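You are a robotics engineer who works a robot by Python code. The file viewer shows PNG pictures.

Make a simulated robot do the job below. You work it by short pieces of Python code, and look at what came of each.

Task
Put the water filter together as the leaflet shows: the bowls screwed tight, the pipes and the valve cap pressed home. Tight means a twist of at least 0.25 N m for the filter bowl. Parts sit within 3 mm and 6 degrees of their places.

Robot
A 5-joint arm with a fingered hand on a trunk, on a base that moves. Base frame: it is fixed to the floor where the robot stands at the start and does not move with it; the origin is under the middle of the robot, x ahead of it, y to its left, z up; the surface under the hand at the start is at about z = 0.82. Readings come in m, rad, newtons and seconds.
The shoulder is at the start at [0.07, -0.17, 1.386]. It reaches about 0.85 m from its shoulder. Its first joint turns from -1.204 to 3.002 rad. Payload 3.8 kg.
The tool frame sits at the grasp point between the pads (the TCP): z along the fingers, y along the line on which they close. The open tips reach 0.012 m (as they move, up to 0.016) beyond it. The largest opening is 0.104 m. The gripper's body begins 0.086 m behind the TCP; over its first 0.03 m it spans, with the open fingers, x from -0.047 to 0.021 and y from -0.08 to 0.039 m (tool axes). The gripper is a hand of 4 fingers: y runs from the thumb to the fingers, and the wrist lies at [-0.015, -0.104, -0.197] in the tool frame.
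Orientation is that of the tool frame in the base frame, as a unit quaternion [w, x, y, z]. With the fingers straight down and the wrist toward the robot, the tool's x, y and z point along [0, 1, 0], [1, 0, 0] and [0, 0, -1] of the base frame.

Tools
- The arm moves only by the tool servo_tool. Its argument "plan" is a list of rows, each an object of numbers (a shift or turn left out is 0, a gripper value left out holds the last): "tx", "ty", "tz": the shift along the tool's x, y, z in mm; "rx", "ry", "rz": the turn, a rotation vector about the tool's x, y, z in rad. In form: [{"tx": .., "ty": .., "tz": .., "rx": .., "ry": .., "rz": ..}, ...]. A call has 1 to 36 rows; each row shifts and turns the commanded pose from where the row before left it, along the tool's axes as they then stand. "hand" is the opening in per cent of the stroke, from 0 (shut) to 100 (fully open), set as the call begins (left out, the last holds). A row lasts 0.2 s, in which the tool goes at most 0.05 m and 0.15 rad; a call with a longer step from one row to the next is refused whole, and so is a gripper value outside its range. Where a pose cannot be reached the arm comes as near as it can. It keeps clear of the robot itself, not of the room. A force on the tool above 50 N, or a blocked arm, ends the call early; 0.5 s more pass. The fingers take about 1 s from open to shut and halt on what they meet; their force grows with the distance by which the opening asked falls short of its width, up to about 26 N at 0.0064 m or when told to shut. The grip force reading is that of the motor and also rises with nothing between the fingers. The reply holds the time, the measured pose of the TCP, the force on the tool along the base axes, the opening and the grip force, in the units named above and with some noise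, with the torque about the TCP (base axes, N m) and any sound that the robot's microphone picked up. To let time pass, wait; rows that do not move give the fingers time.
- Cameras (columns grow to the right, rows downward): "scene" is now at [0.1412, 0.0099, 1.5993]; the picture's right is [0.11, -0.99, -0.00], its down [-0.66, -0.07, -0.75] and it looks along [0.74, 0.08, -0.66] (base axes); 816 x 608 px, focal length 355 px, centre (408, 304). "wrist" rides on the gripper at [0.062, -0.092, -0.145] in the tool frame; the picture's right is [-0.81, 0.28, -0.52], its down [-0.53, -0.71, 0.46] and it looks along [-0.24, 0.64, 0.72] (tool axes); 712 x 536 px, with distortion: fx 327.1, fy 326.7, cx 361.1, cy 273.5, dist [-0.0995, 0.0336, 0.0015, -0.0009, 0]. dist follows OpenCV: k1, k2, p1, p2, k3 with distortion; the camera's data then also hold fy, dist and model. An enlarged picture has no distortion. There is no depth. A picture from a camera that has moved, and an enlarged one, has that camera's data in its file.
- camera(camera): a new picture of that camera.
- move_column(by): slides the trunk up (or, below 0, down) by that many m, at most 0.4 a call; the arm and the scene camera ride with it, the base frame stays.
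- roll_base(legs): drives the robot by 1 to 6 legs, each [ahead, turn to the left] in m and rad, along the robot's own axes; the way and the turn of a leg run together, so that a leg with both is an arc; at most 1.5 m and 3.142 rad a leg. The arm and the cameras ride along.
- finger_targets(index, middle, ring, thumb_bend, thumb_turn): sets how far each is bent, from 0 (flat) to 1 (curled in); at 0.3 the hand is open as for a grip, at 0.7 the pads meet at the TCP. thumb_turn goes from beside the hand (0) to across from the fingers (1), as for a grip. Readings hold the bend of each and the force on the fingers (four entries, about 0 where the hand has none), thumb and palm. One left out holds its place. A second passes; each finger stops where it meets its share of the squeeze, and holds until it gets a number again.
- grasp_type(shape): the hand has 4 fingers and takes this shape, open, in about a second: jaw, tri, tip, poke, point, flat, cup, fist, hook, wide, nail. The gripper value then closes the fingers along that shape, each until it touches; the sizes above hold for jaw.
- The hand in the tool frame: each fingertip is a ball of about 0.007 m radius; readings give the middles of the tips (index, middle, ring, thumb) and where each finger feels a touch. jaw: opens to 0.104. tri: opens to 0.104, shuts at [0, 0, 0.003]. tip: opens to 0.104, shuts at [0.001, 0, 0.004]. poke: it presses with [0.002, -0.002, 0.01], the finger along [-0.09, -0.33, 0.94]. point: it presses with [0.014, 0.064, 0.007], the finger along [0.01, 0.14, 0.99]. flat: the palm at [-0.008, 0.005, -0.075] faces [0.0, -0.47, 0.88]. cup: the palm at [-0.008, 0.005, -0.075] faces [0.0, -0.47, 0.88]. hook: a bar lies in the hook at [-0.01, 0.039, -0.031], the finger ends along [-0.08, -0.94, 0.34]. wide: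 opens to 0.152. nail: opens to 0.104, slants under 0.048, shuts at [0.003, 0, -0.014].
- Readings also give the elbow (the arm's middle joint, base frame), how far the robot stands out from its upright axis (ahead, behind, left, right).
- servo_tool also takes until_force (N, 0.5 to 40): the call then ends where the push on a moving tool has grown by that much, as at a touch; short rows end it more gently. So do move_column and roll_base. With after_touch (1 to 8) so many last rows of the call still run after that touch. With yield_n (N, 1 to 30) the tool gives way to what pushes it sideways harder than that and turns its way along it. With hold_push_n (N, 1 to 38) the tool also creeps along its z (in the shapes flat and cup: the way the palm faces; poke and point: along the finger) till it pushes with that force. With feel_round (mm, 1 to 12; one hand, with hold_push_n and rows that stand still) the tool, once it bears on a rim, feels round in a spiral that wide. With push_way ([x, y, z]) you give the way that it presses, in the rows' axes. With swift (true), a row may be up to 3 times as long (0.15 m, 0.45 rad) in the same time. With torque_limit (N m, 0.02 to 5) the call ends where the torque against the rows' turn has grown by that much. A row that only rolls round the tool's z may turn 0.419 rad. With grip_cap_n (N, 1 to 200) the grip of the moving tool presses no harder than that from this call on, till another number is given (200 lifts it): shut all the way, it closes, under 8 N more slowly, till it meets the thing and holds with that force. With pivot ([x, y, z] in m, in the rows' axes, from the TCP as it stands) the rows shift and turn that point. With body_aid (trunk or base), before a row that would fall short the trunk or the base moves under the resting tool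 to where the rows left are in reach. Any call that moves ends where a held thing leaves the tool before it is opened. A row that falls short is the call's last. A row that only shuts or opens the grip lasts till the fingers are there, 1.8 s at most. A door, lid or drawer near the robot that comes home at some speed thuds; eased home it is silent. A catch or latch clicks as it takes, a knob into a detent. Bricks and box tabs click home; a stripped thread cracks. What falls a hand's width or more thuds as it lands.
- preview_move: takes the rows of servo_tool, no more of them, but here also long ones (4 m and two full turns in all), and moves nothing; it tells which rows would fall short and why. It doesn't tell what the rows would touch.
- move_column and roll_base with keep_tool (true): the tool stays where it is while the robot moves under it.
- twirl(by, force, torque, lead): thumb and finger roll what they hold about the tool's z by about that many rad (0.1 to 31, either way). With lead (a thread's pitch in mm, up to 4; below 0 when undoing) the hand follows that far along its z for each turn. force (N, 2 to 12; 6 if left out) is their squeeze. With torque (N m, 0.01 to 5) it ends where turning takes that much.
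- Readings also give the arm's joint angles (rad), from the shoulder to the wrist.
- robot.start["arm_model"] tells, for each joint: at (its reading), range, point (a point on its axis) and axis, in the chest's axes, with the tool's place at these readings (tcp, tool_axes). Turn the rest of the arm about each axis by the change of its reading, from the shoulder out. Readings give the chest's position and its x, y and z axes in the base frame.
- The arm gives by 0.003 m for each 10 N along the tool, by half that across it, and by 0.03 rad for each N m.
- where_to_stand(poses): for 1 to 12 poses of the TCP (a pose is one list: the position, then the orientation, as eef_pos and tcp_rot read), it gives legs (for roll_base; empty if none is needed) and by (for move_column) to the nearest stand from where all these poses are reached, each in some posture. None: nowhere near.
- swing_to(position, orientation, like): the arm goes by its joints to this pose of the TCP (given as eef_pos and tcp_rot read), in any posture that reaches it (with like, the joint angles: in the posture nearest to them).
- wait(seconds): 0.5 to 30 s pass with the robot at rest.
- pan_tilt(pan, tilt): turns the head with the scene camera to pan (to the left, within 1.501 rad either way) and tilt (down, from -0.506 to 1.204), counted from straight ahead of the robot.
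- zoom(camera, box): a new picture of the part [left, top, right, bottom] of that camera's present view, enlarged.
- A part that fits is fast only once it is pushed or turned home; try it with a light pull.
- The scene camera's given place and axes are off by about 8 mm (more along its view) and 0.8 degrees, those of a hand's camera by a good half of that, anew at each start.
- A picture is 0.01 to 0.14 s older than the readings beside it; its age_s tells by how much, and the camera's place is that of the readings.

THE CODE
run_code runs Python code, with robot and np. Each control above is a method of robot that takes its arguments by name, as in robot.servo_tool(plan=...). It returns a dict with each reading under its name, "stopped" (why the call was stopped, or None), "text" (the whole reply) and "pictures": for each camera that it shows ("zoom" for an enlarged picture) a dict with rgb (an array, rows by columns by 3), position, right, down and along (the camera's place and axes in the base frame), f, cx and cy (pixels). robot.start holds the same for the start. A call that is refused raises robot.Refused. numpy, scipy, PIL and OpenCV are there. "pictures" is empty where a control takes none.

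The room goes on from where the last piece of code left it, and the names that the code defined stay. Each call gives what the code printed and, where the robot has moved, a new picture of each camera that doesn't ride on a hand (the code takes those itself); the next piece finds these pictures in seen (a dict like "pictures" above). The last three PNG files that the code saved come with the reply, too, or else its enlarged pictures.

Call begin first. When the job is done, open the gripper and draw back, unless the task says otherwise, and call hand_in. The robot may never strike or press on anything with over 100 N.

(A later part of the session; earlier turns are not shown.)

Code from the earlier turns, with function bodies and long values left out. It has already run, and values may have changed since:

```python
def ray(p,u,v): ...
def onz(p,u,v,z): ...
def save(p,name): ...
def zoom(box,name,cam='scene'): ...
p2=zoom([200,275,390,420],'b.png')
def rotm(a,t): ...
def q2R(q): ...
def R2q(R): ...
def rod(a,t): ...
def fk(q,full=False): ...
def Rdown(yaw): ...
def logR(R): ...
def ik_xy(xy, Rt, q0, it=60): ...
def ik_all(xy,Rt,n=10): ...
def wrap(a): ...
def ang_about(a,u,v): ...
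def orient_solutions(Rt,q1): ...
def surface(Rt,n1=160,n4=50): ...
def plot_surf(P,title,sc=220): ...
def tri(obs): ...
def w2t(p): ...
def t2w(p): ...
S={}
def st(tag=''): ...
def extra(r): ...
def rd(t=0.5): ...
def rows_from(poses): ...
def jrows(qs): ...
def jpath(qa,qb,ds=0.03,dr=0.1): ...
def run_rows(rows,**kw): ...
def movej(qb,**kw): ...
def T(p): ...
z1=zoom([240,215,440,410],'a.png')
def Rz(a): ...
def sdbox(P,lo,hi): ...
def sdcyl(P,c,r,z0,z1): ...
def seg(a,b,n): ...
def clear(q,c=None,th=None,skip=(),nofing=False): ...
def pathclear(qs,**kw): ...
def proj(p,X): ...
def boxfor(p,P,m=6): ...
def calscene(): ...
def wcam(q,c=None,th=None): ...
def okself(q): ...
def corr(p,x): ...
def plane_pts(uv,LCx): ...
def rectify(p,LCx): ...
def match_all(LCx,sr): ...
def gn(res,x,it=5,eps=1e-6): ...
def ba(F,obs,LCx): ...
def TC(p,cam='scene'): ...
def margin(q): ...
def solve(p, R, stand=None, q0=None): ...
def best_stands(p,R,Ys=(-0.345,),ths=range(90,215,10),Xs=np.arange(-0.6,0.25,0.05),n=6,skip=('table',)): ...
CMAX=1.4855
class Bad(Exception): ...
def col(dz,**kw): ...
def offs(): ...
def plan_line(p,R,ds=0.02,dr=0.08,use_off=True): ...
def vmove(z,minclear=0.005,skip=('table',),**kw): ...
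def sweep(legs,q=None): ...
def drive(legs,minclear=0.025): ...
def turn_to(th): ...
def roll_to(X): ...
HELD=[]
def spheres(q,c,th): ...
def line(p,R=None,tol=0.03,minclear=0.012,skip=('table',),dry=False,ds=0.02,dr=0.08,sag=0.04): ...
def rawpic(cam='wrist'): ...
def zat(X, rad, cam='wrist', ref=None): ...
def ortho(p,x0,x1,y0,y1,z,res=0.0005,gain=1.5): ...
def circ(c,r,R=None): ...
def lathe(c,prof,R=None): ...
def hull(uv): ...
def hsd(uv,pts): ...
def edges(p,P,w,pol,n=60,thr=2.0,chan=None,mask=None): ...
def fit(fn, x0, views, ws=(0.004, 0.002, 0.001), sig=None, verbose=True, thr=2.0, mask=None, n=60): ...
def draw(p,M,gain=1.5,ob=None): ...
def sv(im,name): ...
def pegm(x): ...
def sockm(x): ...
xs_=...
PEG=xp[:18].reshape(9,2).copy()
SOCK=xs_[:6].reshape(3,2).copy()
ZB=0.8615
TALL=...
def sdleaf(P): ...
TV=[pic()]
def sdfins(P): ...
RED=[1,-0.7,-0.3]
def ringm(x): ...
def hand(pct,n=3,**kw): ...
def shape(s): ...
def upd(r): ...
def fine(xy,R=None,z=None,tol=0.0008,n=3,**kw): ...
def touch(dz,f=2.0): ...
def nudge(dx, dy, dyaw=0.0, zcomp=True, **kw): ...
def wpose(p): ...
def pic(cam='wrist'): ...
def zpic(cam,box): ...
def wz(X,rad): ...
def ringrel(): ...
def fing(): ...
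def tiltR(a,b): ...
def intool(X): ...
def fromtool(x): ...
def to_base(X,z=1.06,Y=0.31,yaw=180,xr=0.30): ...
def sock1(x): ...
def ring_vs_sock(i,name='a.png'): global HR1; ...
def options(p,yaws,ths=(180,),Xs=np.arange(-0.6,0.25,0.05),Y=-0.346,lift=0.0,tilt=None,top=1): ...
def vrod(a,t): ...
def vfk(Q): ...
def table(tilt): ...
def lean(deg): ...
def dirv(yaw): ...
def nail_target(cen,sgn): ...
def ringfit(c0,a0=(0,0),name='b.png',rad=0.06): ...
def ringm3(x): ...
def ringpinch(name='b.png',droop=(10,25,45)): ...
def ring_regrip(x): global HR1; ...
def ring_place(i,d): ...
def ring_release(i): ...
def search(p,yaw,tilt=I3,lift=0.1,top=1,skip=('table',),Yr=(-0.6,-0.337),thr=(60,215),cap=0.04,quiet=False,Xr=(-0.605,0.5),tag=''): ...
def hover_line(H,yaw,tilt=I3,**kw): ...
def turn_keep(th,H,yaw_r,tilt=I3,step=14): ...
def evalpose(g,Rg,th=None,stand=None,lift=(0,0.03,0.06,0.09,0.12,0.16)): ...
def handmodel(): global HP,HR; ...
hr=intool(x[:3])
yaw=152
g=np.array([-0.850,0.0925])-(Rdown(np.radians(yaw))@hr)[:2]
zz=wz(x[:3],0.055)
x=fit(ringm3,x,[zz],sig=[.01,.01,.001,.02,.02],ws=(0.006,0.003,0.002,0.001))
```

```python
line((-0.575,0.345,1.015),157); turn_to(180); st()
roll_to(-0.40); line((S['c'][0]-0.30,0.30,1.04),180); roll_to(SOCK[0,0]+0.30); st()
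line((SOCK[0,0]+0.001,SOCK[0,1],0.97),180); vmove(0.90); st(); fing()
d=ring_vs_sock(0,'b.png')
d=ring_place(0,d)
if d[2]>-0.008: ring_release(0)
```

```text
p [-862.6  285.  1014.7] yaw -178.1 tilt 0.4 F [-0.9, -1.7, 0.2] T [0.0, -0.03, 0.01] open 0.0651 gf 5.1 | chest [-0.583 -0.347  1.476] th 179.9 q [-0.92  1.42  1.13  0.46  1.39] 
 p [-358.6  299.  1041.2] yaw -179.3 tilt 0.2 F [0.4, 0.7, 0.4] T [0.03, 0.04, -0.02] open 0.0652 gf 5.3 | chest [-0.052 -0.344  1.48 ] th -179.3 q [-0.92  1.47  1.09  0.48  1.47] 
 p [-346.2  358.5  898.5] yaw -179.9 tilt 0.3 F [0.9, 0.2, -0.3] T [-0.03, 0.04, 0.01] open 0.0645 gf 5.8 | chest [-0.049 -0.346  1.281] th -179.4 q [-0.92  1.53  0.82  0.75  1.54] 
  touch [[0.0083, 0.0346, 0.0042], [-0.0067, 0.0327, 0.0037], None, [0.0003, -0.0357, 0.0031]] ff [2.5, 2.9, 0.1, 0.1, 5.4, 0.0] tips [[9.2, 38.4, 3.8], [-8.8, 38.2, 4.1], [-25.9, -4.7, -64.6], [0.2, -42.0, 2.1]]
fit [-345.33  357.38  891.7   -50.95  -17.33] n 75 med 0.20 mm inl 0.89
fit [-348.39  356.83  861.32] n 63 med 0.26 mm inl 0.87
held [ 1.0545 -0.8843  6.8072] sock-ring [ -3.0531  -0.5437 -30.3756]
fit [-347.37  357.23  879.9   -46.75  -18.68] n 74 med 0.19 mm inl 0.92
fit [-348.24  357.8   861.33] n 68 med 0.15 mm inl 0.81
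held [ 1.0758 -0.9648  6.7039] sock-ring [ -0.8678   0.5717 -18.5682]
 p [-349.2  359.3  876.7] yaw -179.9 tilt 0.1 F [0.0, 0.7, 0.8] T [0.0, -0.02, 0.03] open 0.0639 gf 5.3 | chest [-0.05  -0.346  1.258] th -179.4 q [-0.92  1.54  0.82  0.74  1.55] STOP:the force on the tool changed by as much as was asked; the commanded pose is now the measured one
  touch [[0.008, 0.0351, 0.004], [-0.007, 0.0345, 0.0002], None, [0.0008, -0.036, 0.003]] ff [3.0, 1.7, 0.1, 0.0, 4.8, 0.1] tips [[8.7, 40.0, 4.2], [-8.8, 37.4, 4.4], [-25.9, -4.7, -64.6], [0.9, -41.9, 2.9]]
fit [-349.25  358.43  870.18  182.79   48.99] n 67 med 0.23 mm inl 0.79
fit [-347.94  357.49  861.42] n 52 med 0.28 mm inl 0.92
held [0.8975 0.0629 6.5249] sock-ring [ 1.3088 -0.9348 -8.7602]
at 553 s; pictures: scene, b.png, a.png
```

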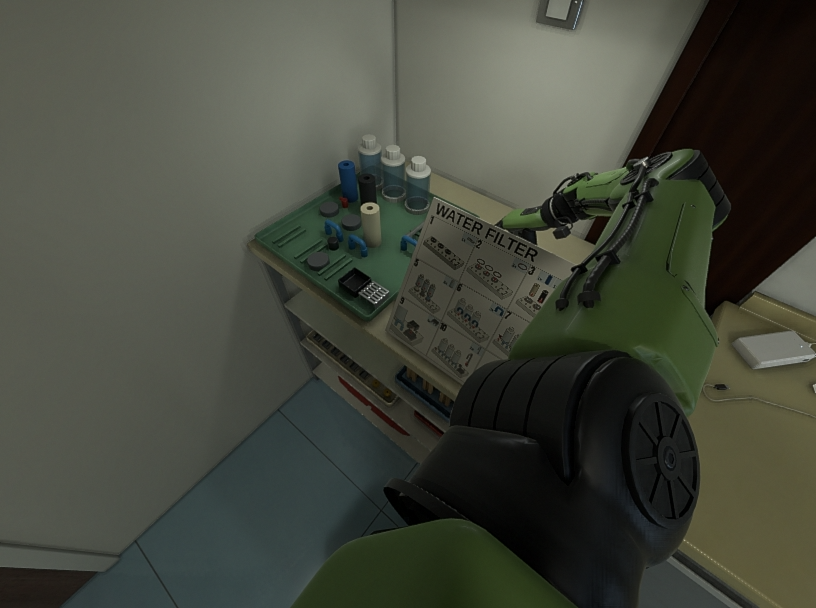

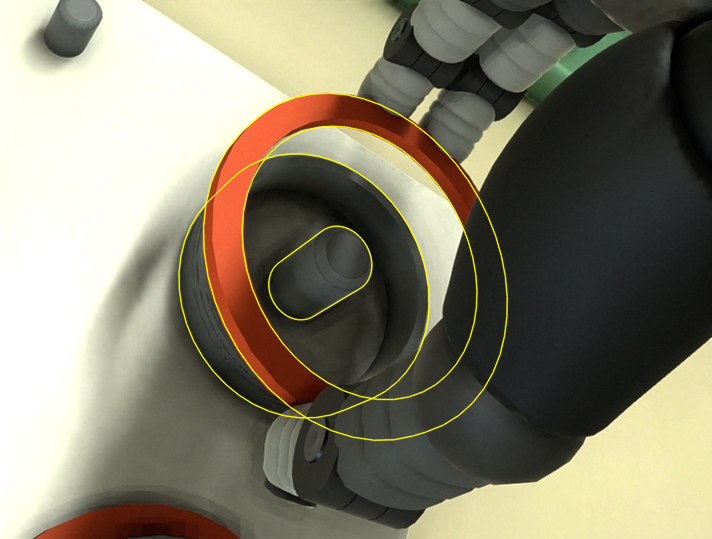

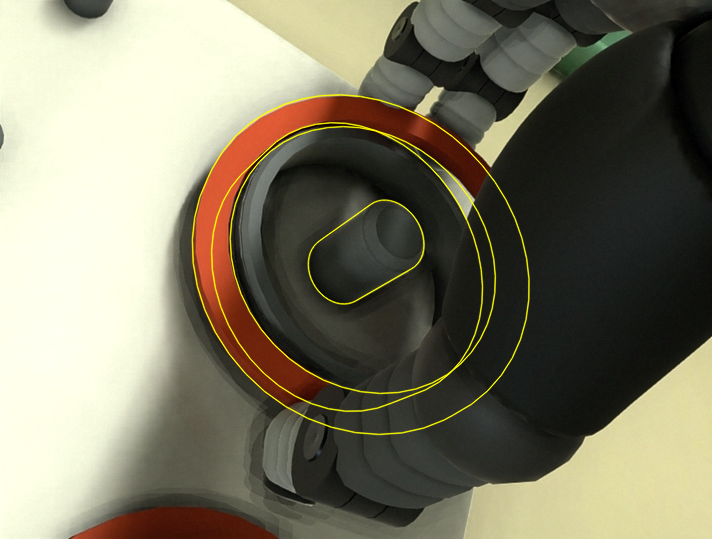

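```python
nudge(0.0,0.0016); st(); touch(0.006,3.0); st(); fing(); d=ring_vs_sock(0)
```

```text
p [-348.9  361.1  877. ] yaw -179.8 tilt 0.4 F [0.4, 0.3, 0.4] T [0.02, -0.01, 0.0] open 0.0639 gf 5.6 | chest [-0.05  -0.347  1.256] th -179.4 q [-0.92  1.54  0.82  0.76  1.55] 
 p [-349.2  361.   871.4] yaw -179.9 tilt 0.3 F [-0.5, -0.2, 0.3] T [0.04, -0.02, -0.01] open 0.0638 gf 5.3 | chest [-0.05  -0.347  1.249] th -179.4 q [-0.92  1.54  0.82  0.75  1.55] 
  touch [[0.0078, 0.0351, 0.0033], [-0.0091, 0.0355, 0.0035], None, [0.001, -0.0354, 0.003]] ff [3.0, 2.4, 0.0, 0.0, 4.9, 0.1] tips [[8.7, 40.0, 4.2], [-9.1, 36.7, 4.4], [-25.9, -4.7, -64.6], [1.5, -41.2, 3.4]]
fit [-350.06  359.28  865.14  126.99  103.04] n 55 med 0.28 mm inl 0.73
fit [-350.    359.67  861.51] n 39 med 0.25 mm inl 0.85
held [1.6651 0.8595 6.2717] sock-ring [ 0.0663  0.3819 -3.6245]
at 555 s; pictures: scene, a.png
```

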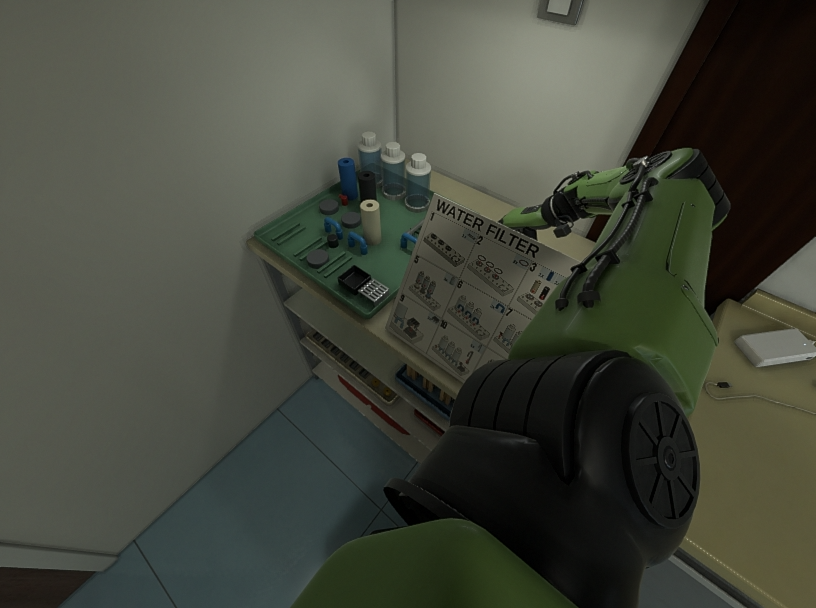

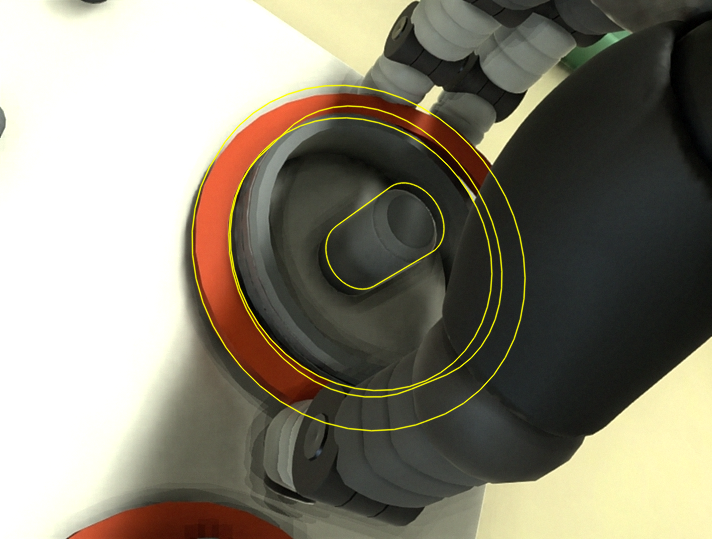

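```python
ring_release(0)
vmove(0.97); line((-0.30,0.39,0.96),172); r0=pic(); sv(draw(r0,[]),'a.png')
```

```text
p [-348.6  360.1  920.7] yaw -179.9 tilt 0.2 F [0.2, 0.2, 0.5] T [0.03, 0.03, -0.01] open 0.0784 gf 0.0 | chest [-0.05  -0.347  1.3  ] th -179.4 q [-0.92  1.54  0.82  0.75  1.55] 
fit [-348.78  358.19  861.51] n 55 med 0.18 mm inl 0.75
fit [-348.79  358.82  860.95   -7.9   -20.16] n 70 med 0.16 mm inl 0.90
at 563 s; pictures: scene, b.png, a.png
```

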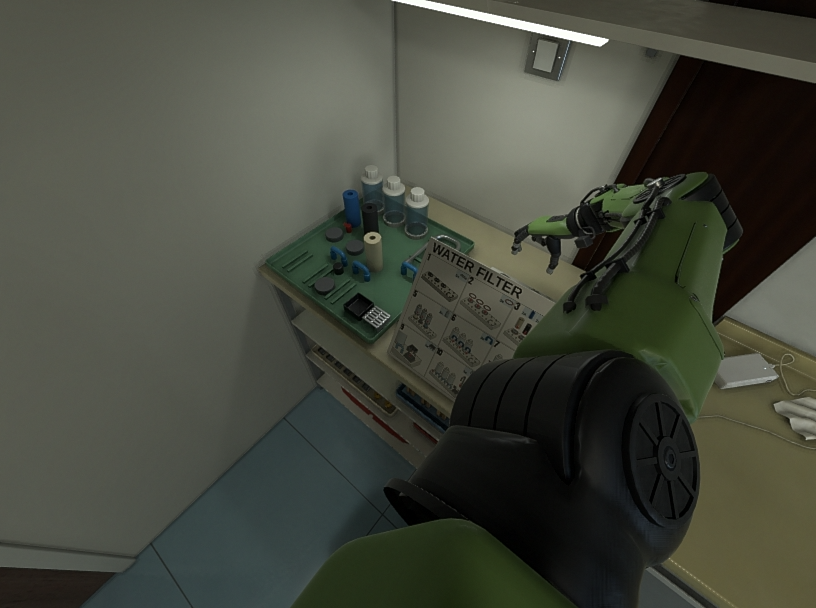

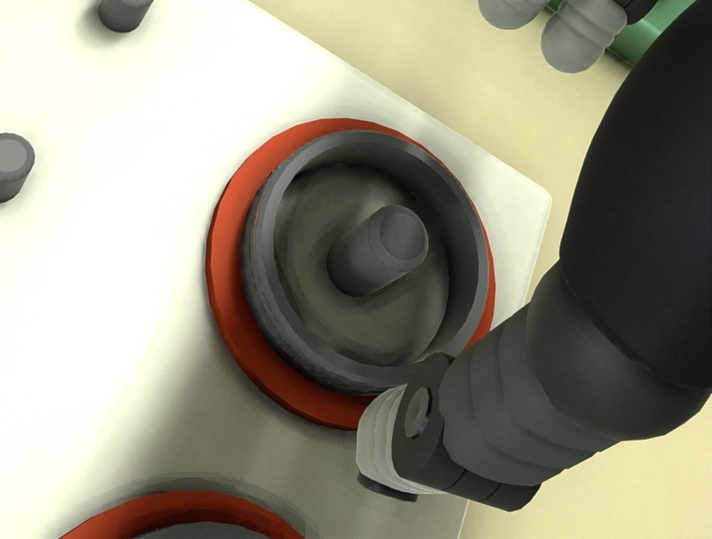

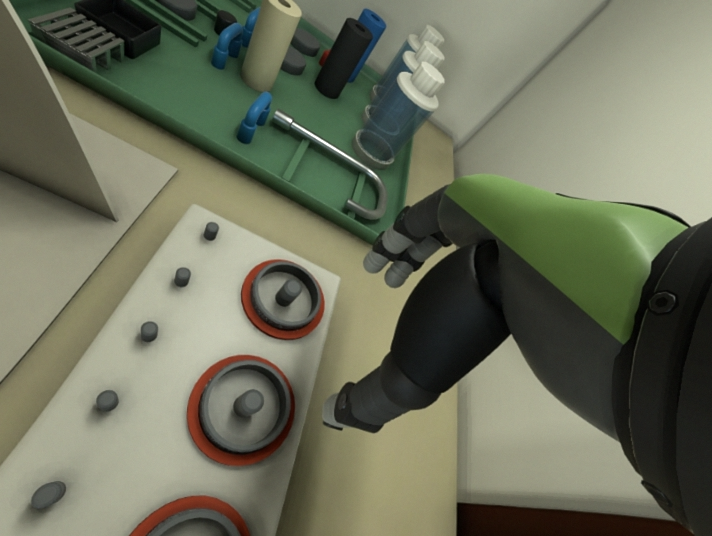

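```python
SOCK=np.array([[-0.3487,0.3584],[-0.2586,0.3580],[-0.1690,0.3571]])
def cylm(x):
    return [(lathe(x[:3],[(x[3]-0.001,0),(x[3],0.001),(x[3],x[4]-0.001),(x[3]-0.001,x[4])]),0),(circ(x[:3]+np.array([0,0,x[4]]),x[5]),0)]
line((S['c'][0]-0.34,0.30,1.04),180); roll_to(-0.30); st()
line((-0.655,0.25,1.02),180); st(); r0=pic()
zz=wz([-0.669,0.224,0.89],0.08)
x=fit(cylm,[-0.669,0.224,0.8265,0.022,0.108,0.008],[zz,TV[0],TC(z1),TC(p2)],ws=(0.004,0.002,0.001)); sv(draw(zz,cylm(x)),'a.png'); sv(draw(r0,[]),'b.png')
```

```text
p [-646.2  297.5 1039.9] yaw 180.0 tilt 0.2 F [-0.8, -0.1, -1.4] T [-0.01, -0.03, 0.01] open 0.0784 gf 0.0 | chest [-0.307 -0.349  1.454] th -179.5 q [-0.93  1.56  1.1   0.47  1.57] 
 p [-658.7  251.  1020.7] yaw -179.9 tilt 0.3 F [0.6, 0.4, 0.6] T [-0.02, -0.01, -0.01] open 0.0784 gf 0.0 | chest [-0.31  -0.349  1.458] th -179.5 q [-0.93  1.55  1.28  0.29  1.56] 
fit [-667.92  221.32  826.76   22.91  109.63    8.18] n 364 med 0.23 mm inl 0.82
at 577 s; pictures: scene, a.png, b.png
```

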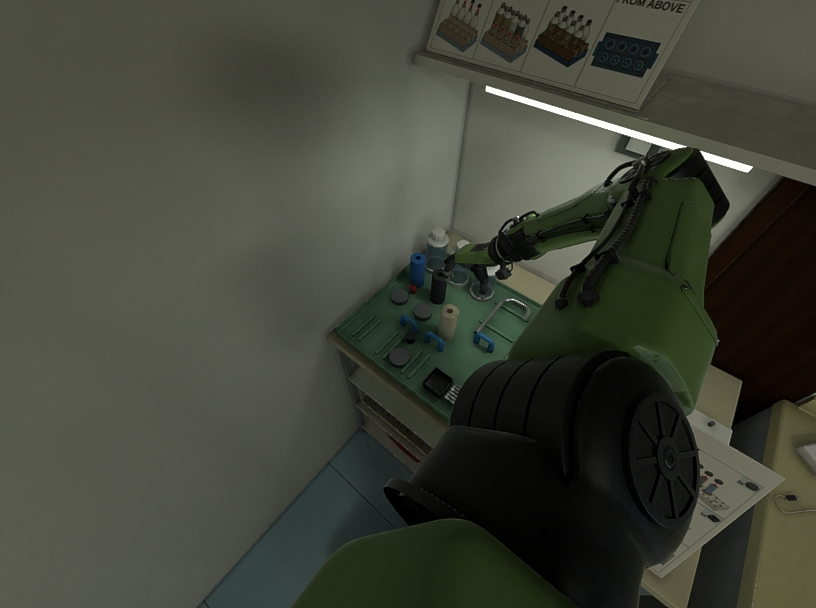

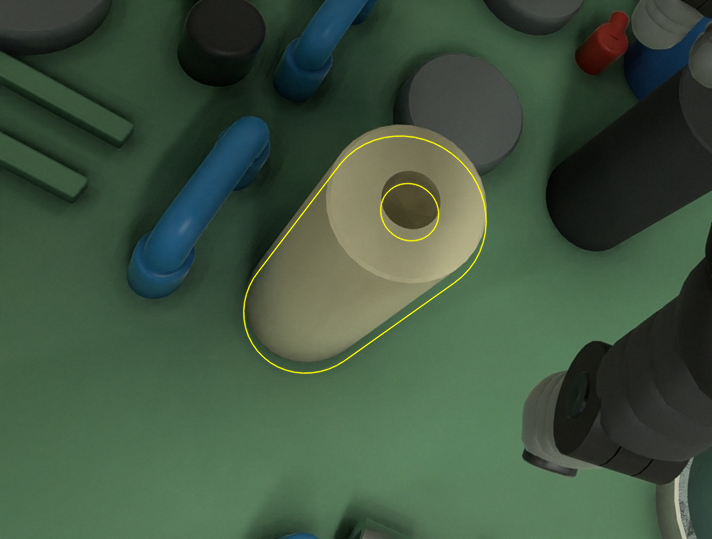

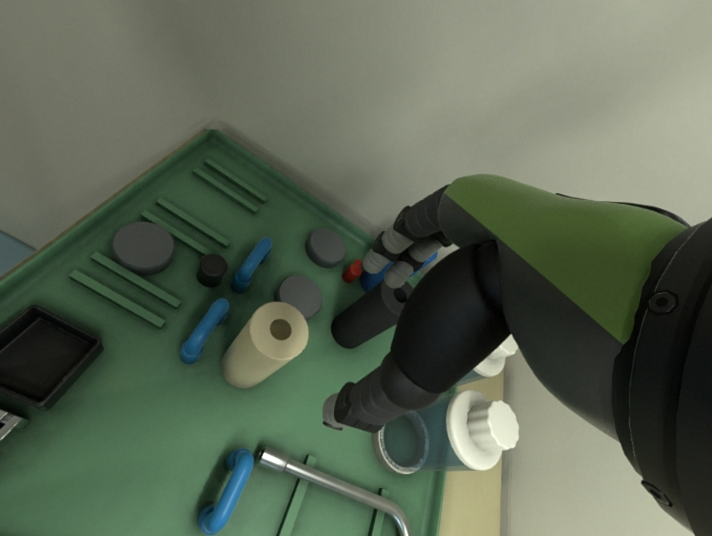

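```python
def cart(x):
    R=tiltR(x[3],x[4])
    return [(lathe(x[:3],[(0.0222,0),(0.023,0.0008),(0.023,0.1092),(0.0222,0.11)],R),0),(circ(x[:3]+R@[0,0,0.11],0.0082,R),0)]
def find_cart(c0,name='a.png'):
    rd(); zz=wz([c0[0],c0[1],0.895],0.075)
    x=fit(cart,[c0[0],c0[1],0.8265,0,0],[zz],sig=[.01,.01,.0005,.001,.001],ws=(0.006,0.003,0.002,0.001),thr=1.0); sv(draw(zz,cart(x),2),name); return x
def held_cart(name='b.png',x0=None):
    global HC
    zz=wz(S['p']-[0,0,0.04],0.075)
    x=fit(cart,np.r_[fromtool(HC),0,0] if x0 is None else x0,[zz],sig=[.005,.005,.002,.05,.05],ws=(0.005,0.003,0.002,0.001),thr=1.0); HC=intool(x[:3]); sv(draw(zz,cart(x),2),name); print('HC',HC*1000); return x,zz
def pick_cart(key,yaw=180):
    global HC
    c0=TALL[key][0]; hand(60,4); line((c0[0],c0[1],0.98),yaw); x=find_cart(c0); TALL.pop(key)
    nudge(*(x[:2]-S['p'][:2])); vmove(0.955); x=find_cart(x[:2]); d=x[:2]-S['p'][:2]; print(d)
    if np.hypot(*d)>0.0008: nudge(*d)
    vmove(0.920,until_force=4); st(); 
    if S['r']['stopped']: raise Bad('touched')
    hand(0,8,grip_cap_n=12); st(); fing(); HC=intool([*S['p'][:2],0.8265]); col(0.03); rd(); st()
    HELD[:]=[(np.array([0,0,z]),0.023) for z in np.linspace(0,HC[2]-0.02,5)]
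    return held_cart()
x,zz=pick_cart('cream')
```

```text
fit [-669.94  218.97  826.46    0.      0.03] n 118 med 0.19 mm inl 0.95
fit [-670.22  220.5   826.49   -0.02    0.03] n 110 med 0.17 mm inl 0.99
[0.     0.0008]
 p [-671.6  219.   920.5] yaw -179.9 tilt 0.3 F [-0.1, 1.0, 0.1] T [0.01, 0.0, 0.01] open 0.0618 gf 0.1 | chest [-0.311 -0.35   1.363] th -179.5 q [-0.92  1.56  1.4   0.16  1.56] 
 p [-671.5  218.8  920.5] yaw -179.9 tilt 0.3 F [0.05, 0.01, 0.19] T [0.05, -0.02, 0.0] open 0.0374 gf 12.3 | chest [-0.311 -0.35   1.363] th -179.5 q [-0.92  1.56  1.4   0.16  1.56] 
  touch [[0.0076, 0.0204, 0.0034], [-0.006, 0.0205, 0.0047], None, [0.0017, -0.0244, 0.0026]] ff [5.5, 5.9, 0.1, 0.0, 11.0, 0.1] tips [[9.6, 25.1, 4.6], [-9.0, 25.4, 3.6], [-24.9, -5.5, -64.9], [0.3, -28.3, 3.2]]
 p [-670.8  220.9  949.8] yaw -179.9 tilt 0.3 F [0.3, 0.21, -0.75] T [0.01, 0.01, 0.01] open 0.0374 gf 12.2 | chest [-0.312 -0.349  1.394] th -179.5 q [-0.92  1.56  1.4   0.16  1.56] 
fit [-669.41  220.14  855.75   -9.58    4.52] n 95 med 0.08 mm inl 0.96
HC [ 1.042  -1.742  94.0405]
at 592 s; pictures: scene, a.png, b.png
```

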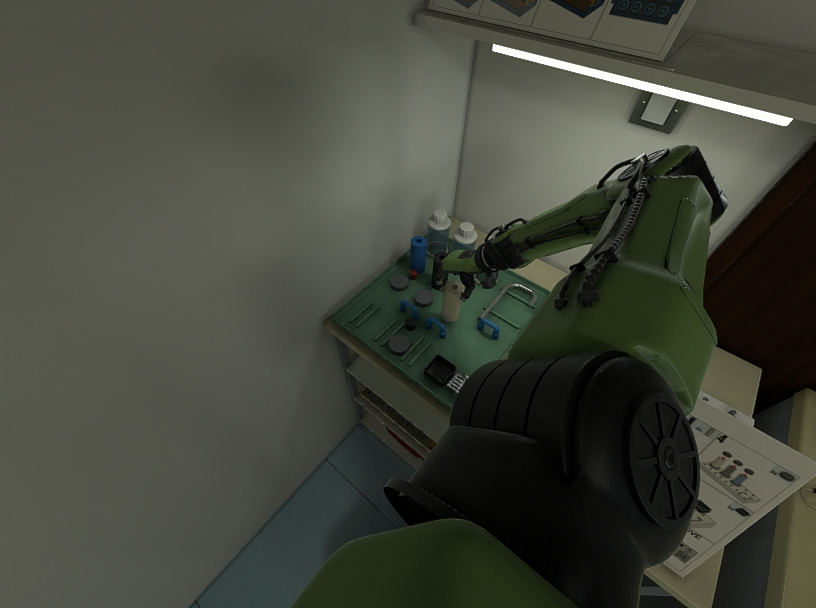

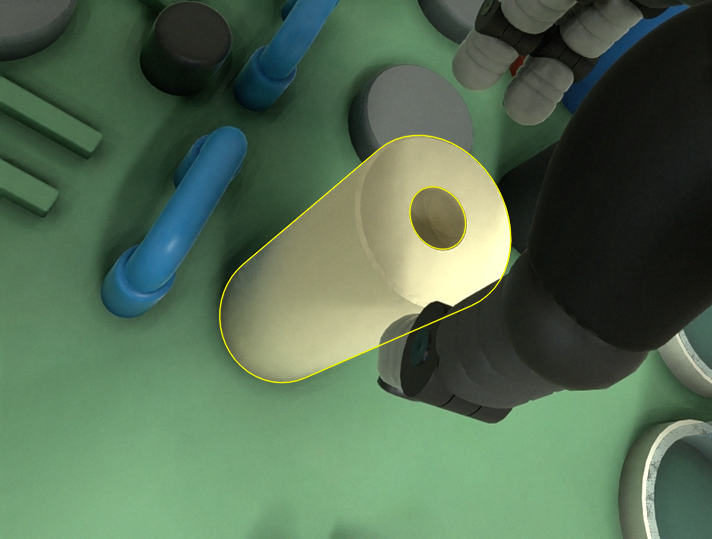

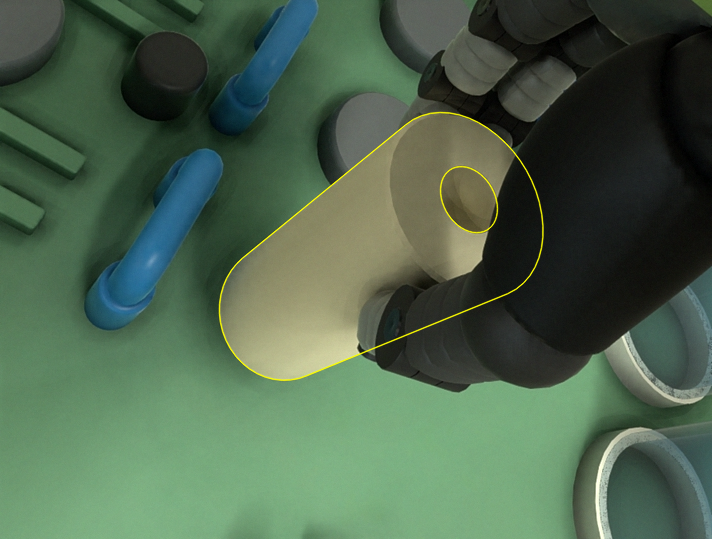

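```python
def sockr(x):
    c=np.array(x[:3]); return [(lathe(c,[(0.036,0),(0.036,0.004)]),-1,RED),(circ(c+[0,0,0.012],0.0291),0),(lathe(c,[(0.0074,0),(0.0074,0.0212),(0.0054,0.0232)]),1)]
def outside(Mlist,pad=6):
    def m(p,c):
        ok=np.ones(len(c),bool)
        for M in Mlist: ok&=hsd(proj(p,M[0]),c)>pad
        return ok
    return m
def cart_vs_sock(i,name='a.png'):
    global HC
    rd(); zz=wz(S['p']-[0,0,0.055],0.075)
    a=fit(cart,np.r_[fromtool(HC),0,0],[zz],sig=[.005,.005,.001,.05,.05],ws=(0.004,0.002,0.001),thr=1.0); HC=intool(a[:3])
    b=fit(sock1,[*SOCK[i],ZB],[zz],sig=[.005,.005,.0005],ws=(0.004,0.002,0.001),mask=outside(cart(a)[:1]))
    sv(draw(zz,cart(a)+sock1(b),1.6),name); print('HC',HC*1000,'sock-part',(b[:3]-a[:3])*1000); return b[:3]-a[:3]
def carry_to(X,z=1.05,xr=0.34,Y=0.30):
    vmove(min(z,S['p'][2]+CMAX-S['c'][2])); line((S['c'][0]-xr,Y,z),180); roll_to(X+xr)
carry_to(SOCK[0,0]); st()
line((*(SOCK[0]-(S['R']@HC)[:2]),1.04),180); vmove(1.005); st()
d=cart_vs_sock(0)
```

```text
p [-340.1  301.6 1051.2] yaw 179.8 tilt 0.1 F [-0.4, 0.7, -1.1] T [0.04, 0.02, 0.01] open 0.0372 gf 12.2 | chest [-0.001 -0.347  1.465] th -179.7 q [-0.93  1.57  1.1   0.47  1.58] 
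 p [-351.8  360.5 1004.7] yaw 179.8 tilt 0.1 F [0.0, 1.4, -0.3] T [-0.01, 0.0, 0.02] open 0.0371 gf 12.4 | chest [-0.003 -0.347  1.342] th -179.7 q [-0.93  1.66  0.81  0.76  1.67] 
fit [-350.27  362.61  910.27   16.59    4.26] n 97 med 0.11 mm inl 0.95
fit [-349.51  358.54  861.5 ] n 25 med 0.05 mm inl 0.88
HC [-2.1192 -1.3876 94.0229] sock-part [  0.7602  -4.0711 -48.7685]
at 606 s; pictures: scene, a.png
```

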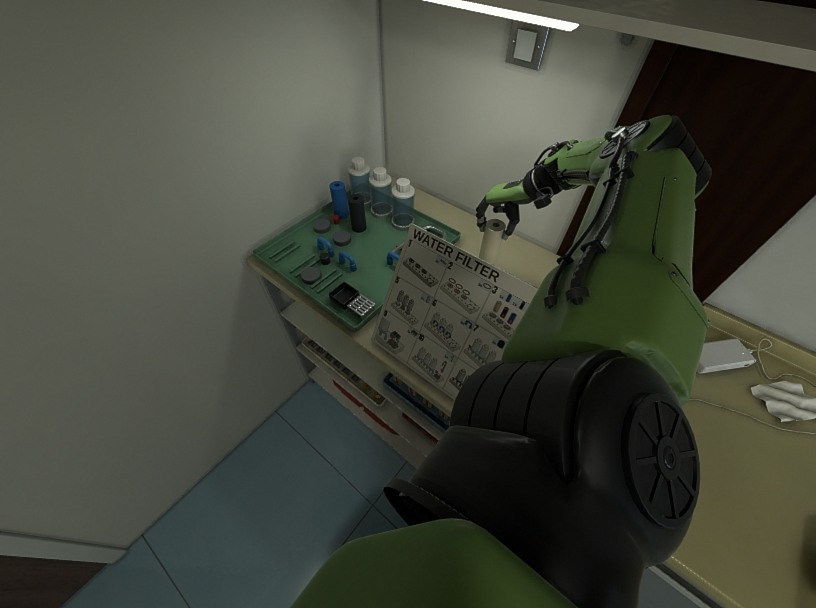

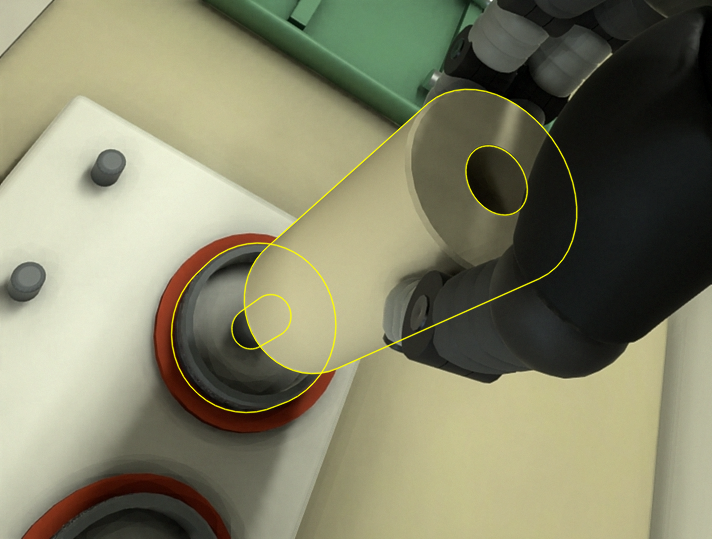

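```python
SOCK0=xs_[:6].reshape(3,2).copy(); PEG0=PEG.copy(); PEG0[6]=[-0.1044,0.2813]
BO=np.array([0.0018,-0.0007,0.0])   # offset of the base as seen from this side
VISP=list(range(9)); VISS=[0,1,2]
def basem(x):
    o=np.array([x[0],x[1],ZB+x[2]]); M=[]
    for i in VISP: M.append((lathe(o+[*PEG0[i],0],[(0.00493,0),(0.00493,0.0127),(0.003,0.0147)]),1))
    for i in VISS: M.append((lathe(o+[*SOCK0[i],0],[(0.0291,0.004),(0.0291,0.012)]),1,RED))
    return M
def basefit(zz,occ=(),ws=(0.003,0.0015,0.001),pad=6):
    return fit(basem,BO,[zz],sig=[.005,.005,.0004],ws=ws,mask=outside(occ,pad),n=40)
def cart_vs_sock(i,name='a.png'):
    global HC
    rd(); zz=wz(S['p']-[0,0.01,0.06],0.08)
    a=fit(cart,np.r_[fromtool(HC),0,0],[zz],sig=[.005,.005,.001,.05,.05],ws=(0.004,0.002,0.001),thr=1.0); HC=intool(a[:3])
    b=basefit(zz,cart(a)[:1]); t=np.r_[SOCK0[i],ZB]+b
    sv(draw(zz,cart(a)+basem(b),1.6),name); print('HC',HC*1000,'sock-part',(t-a[:3])*1000); return t-a[:3]
d=cart_vs_sock(0); nudge(d[0],d[1]); col(d[2]+0.029); d=cart_vs_sock(0)
if np.hypot(*d[:2])>0.0005: nudge(d[0],d[1])
touch(0.034,3); st(); fing(); d=cart_vs_sock(0,'b.png')
```

```text
fit [-350.36  362.72  910.16   17.33    3.99] n 98 med 0.09 mm inl 0.93
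fit [ 0.55 -0.56 -0.02] n 116 med 0.08 mm inl 0.96
HC [-2.164  -1.372  94.0332] sock-part [  0.6534  -4.0036 -48.6778]
fit [-348.41  358.    890.55   11.7     0.4 ] n 98 med 0.10 mm inl 0.94
fit [ 1.99  0.29 -0.04] n 132 med 0.11 mm inl 0.87
HC [-1.4067 -1.4733 94.0504] sock-part [  0.1342   1.557  -29.0931]
 p [-351.8  357.8  953.6] yaw -179.8 tilt 0.3 F [0.5, -0.8, 1.7] T [-0.04, 0.0, -0.03] open 0.0366 gf 11.6 | chest [-0.002 -0.347  1.293] th -179.7 q [-0.93  1.66  0.82  0.76  1.67] STOP:the force on the tool changed by as much as was asked; the commanded pose is now the measured one
  touch [[0.0091, 0.0195, 0.0042], [-0.0068, 0.02, 0.0034], None, [0.0011, -0.0243, 0.0026]] ff [6.2, 5.3, 0.1, 0.0, 11.2, 0.0] tips [[10.5, 24.9, 4.2], [-8.1, 24.6, 4.5], [-25.1, -3.4, -66.4], [0.2, -28.5, 3.1]]
fit [-351.1   358.72  859.54    9.84    7.94] n 95 med 0.14 mm inl 0.87
fit [-0.44 -0.29 -0.02] n 130 med 0.09 mm inl 0.91
HC [-1.0225 -0.7841 94.0522] sock-part [0.4064 0.2706 1.9337]
at 614 s; pictures: scene, a.png, b.png
```

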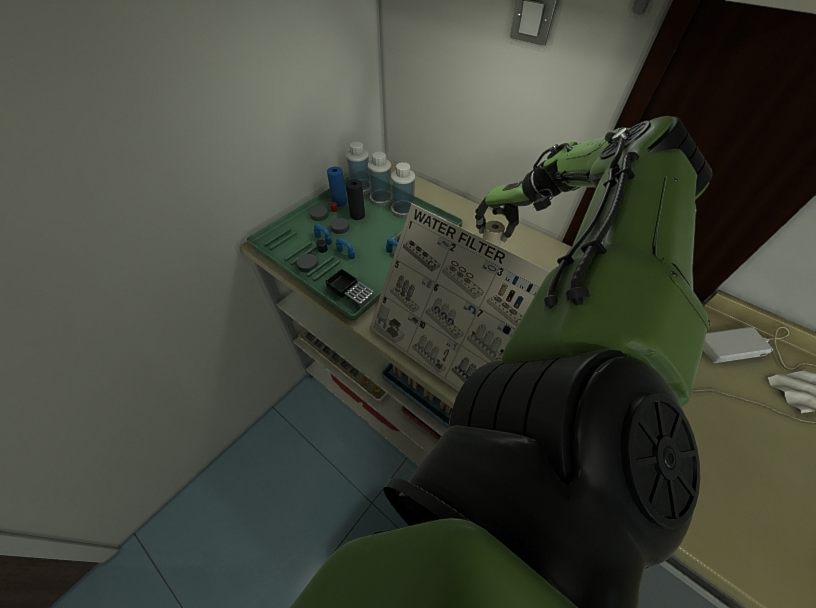

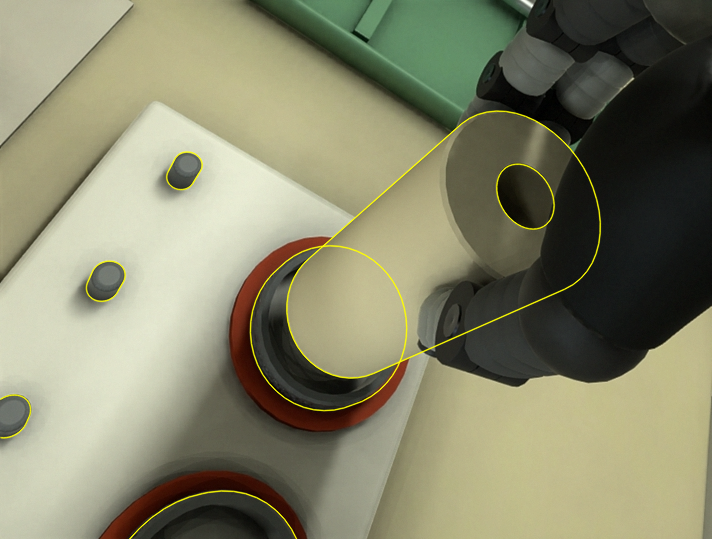

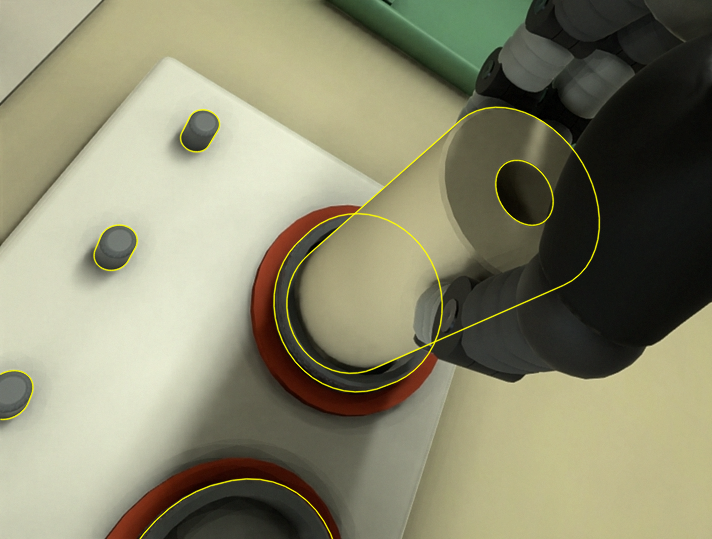

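```python
def cart_release(i,key):
    touch(0.003,6); st(); hand(56,5); HELD[:]=[]; col(0.055); st()
    rd(); zz=wz([*SOCK[i],0.92],0.085)
    a=fit(cart,[*SOCK[i],ZB,0,0],[zz],sig=[.005,.005,.003,.05,.05],ws=(0.004,0.002,0.001),thr=1.0); b=basefit(zz,cart(a)[:1])
    print('placed: offset mm',(a[:3]-np.r_[SOCK0[i],ZB]-b)*1000,'top',(a[:3]+tiltR(a[3],a[4])@[0,0,0.11]-np.r_[SOCK0[i],ZB]-b)*1000); sv(draw(zz,[],1.6),'c.png')
    TALL['s%d'%i]=(tuple(SOCK[i]),0.024,0.973)
cart_release(0,'cream')
def to_tray(X,z=1.04,xr=0.34):
    vmove(min(z,S['p'][2]+CMAX-S['c'][2])); line((S['c'][0]-xr,0.30,z),180); roll_to(X)
to_tray(-0.43)
x,zz=pick_cart('black')
```

```text
p [-352.   358.2  953.2] yaw -179.9 tilt 0.1 F [-0.1, -1.0, 5.2] T [0.0, 0.0, -0.04] open 0.0365 gf 11.9 | chest [-0.001 -0.346  1.293] th -179.7 q [-0.93  1.66  0.82  0.75  1.67] 
 p [-351.5  359.1 1006.8] yaw -179.8 tilt 0.5 F [1.3, 0.4, 0.7] T [0.0, -0.03, 0.01] open 0.0579 gf 0.0 | chest [-0.003 -0.347  1.346] th -179.7 q [-0.93  1.66  0.81  0.77  1.67] 
fit [-350.13  358.36  860.75    8.11   15.94] n 104 med 0.09 mm inl 0.84
fit [ 1.04 -0.86 -0.03] n 122 med 0.14 mm inl 0.89
placed: offset mm [-0.9059 -0.0562 -0.7165] top [  0.847   -0.9487 109.2659]
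fit [-764.18  309.68  826.45    0.01    0.04] n 120 med 0.21 mm inl 0.99
fit [-765.17  309.66  826.47    0.      0.03] n 113 med 0.20 mm inl 0.88
[-0.0002 -0.0006]
 p [-764.2  309.3  920.1] yaw -179.8 tilt 0.3 F [-0.3, 0.0, 0.1] T [0.01, -0.02, -0.02] open 0.0611 gf 0.0 | chest [-0.435 -0.351  1.331] th -179.6 q [-0.92  1.55  1.05  0.51  1.55] 
 p [-764.   309.4  919.8] yaw -179.8 tilt 0.3 F [0.09, 0.09, -0.02] T [-0.03, -0.03, 0.01] open 0.0387 gf 12.4 | chest [-0.435 -0.35   1.331] th -179.6 q [-0.92  1.55  1.05  0.51  1.55] 
  touch [[0.0089, 0.021, 0.0038], [-0.0071, 0.0223, 0.0042], None, [-0.0002, -0.0232, 0.0024]] ff [5.8, 5.7, 0.0, 0.0, 11.2, 0.0] tips [[8.6, 25.1, 4.3], [-8.5, 26.6, 4.4], [-24.5, -4.9, -64.9], [-0.1, -27.7, 2.4]]
 p [-765.   310.7  950.5] yaw -179.8 tilt 0.1 F [0.17, -0.06, -1.75] T [-0.02, 0.02, -0.03] open 0.0364 gf 12.2 | chest [-0.435 -0.349  1.361] th -179.6 q [-0.92  1.55  1.05  0.52  1.55] 
fit [-763.19  312.47  856.84   -7.48    7.32] n 77 med 0.11 mm inl 0.94
HC [-1.6417 -1.938  93.6612]
at 645 s; pictures: scene, c.png, a.png, b.png
```

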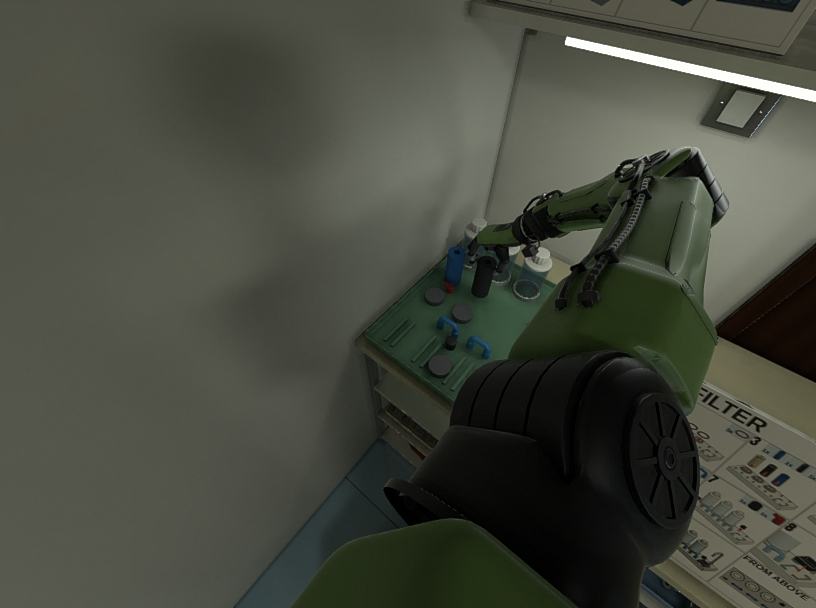

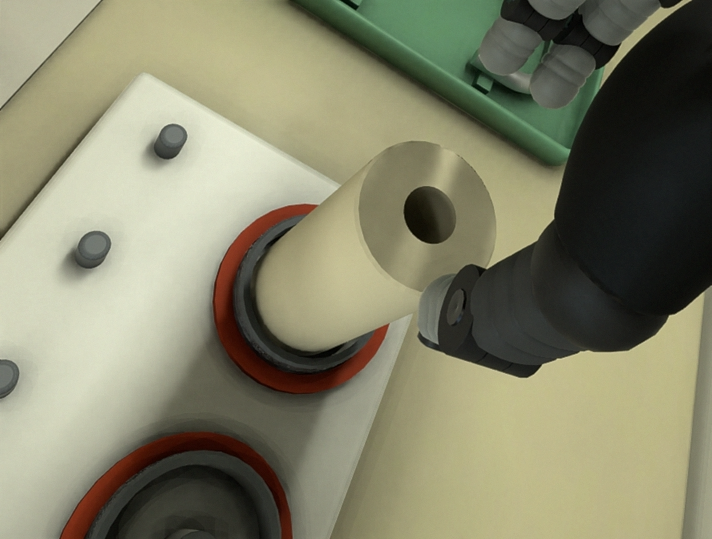

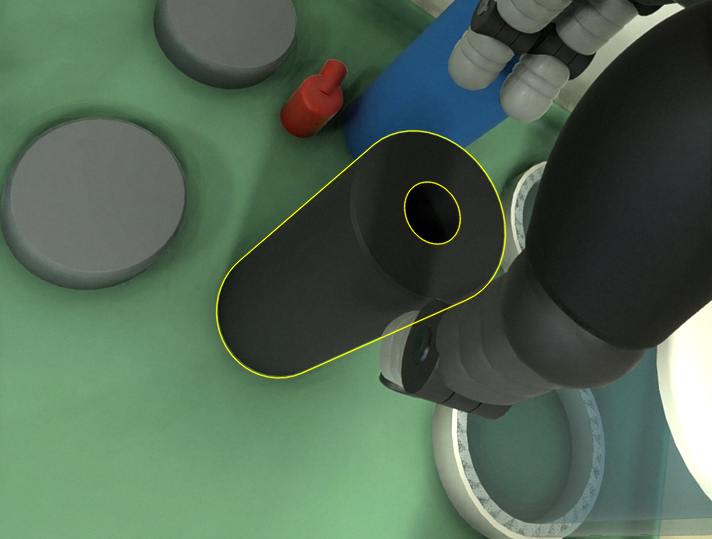

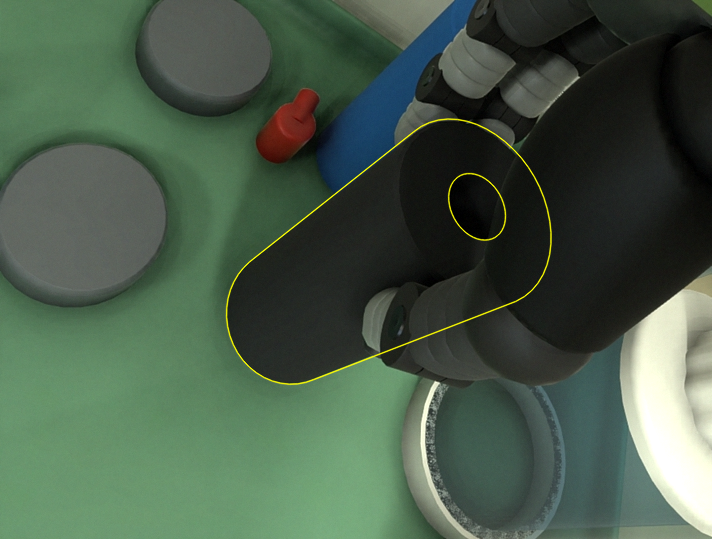

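```python
def place_cart(i,key):
    line((*(SOCK[i]-(S['R']@HC)[:2]),1.07),180); vmove(1.0); st()
    d=cart_vs_sock(i); nudge(d[0],d[1]); col(d[2]+0.029); d=cart_vs_sock(i)
    if np.hypot(*d[:2])>0.0005: nudge(d[0],d[1])
    touch(0.034,3); st(); d=cart_vs_sock(i,'b.png')
    if d[2]>-0.002: cart_release(i,key)
    else: print('NOT DOWN')
carry_to(SOCK[1,0]-0.04,z=1.095,xr=0.39); st()
place_cart(1,'black')
```

```text
p [-296.8  304.6 1094.6] yaw 179.6 tilt 0.1 F [0.6, 0.3, -1.8] T [0.01, -0.02, 0.0] open 0.0363 gf 12.3 | chest [ 0.095 -0.345  1.466] th -179.6 q [-0.92  1.7   1.08  0.48  1.71] 
 p [-260.3  355.9 1000.7] yaw -179.8 tilt 0.1 F [0.3, 0.3, -1.1] T [0.0, -0.01, 0.03] open 0.0363 gf 12.0 | chest [ 0.096 -0.345  1.341] th -179.6 q [-0.92  1.67  0.84  0.73  1.68] 
fit [-259.17  356.2   905.56  -17.09   19.88] n 73 med 0.10 mm inl 0.89
fit [ 1.46 -0.86 -0.04] n 204 med 0.12 mm inl 0.95
HC [-0.9224 -1.2365 93.7357] sock-part [ -0.04     1.537  -44.1029]
fit [-258.48  356.69  890.59  -17.33   18.73] n 70 med 0.10 mm inl 0.93
fit [ 1.75 -1.65 -0.04] n 196 med 0.12 mm inl 0.96
HC [-0.9728 -1.335  93.8047] sock-part [ -0.4259   0.2567 -29.1269]
 p [-258.4  357.   955.7] yaw -179.9 tilt 0.2 F [0.0, 0.2, -1.4] T [0.01, 0.01, -0.02] open 0.0363 gf 11.5 | chest [ 0.096 -0.345  1.294] th -179.6 q [-0.93  1.67  0.83  0.74  1.68] STOP:the force on the tool changed by as much as was asked; the commanded pose is now the measured one
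fit [-257.51  358.16  861.84  -12.89   21.81] n 74 med 0.13 mm inl 0.81
fit [ 2.44 -0.46 -0.06] n 167 med 0.12 mm inl 0.96
HC [-1.3393 -0.9614 93.8562] sock-part [-0.7069 -0.0298 -0.4012]
 p [-258.9  356.3  954. ] yaw -179.9 tilt 0.1 F [0.0, 0.4, 3.4] T [-0.01, 0.02, -0.03] open 0.0366 gf 11.8 | chest [ 0.097 -0.347  1.293] th -179.6 q [-0.92  1.67  0.83  0.74  1.68] 
 p [-260.5  358.1 1009.3] yaw -179.9 tilt 0.1 F [-0.4, 0.3, -0.1] T [0.0, 0.01, -0.02] open 0.0586 gf 0.1 | chest [ 0.096 -0.346  1.345] th -179.6 q [-0.92  1.67  0.83  0.74  1.68] 
fit [-258.6   359.08  861.02   -0.56   -1.32] n 108 med 0.19 mm inl 0.97
fit [ 0.72  0.17 -0.02] n 172 med 0.11 mm inl 0.97
placed: offset mm [ 1.3505  0.3048 -0.4628] top [  1.2052   0.3664 109.5371]
at 669 s; pictures: scene, a.png, b.png, c.png
```

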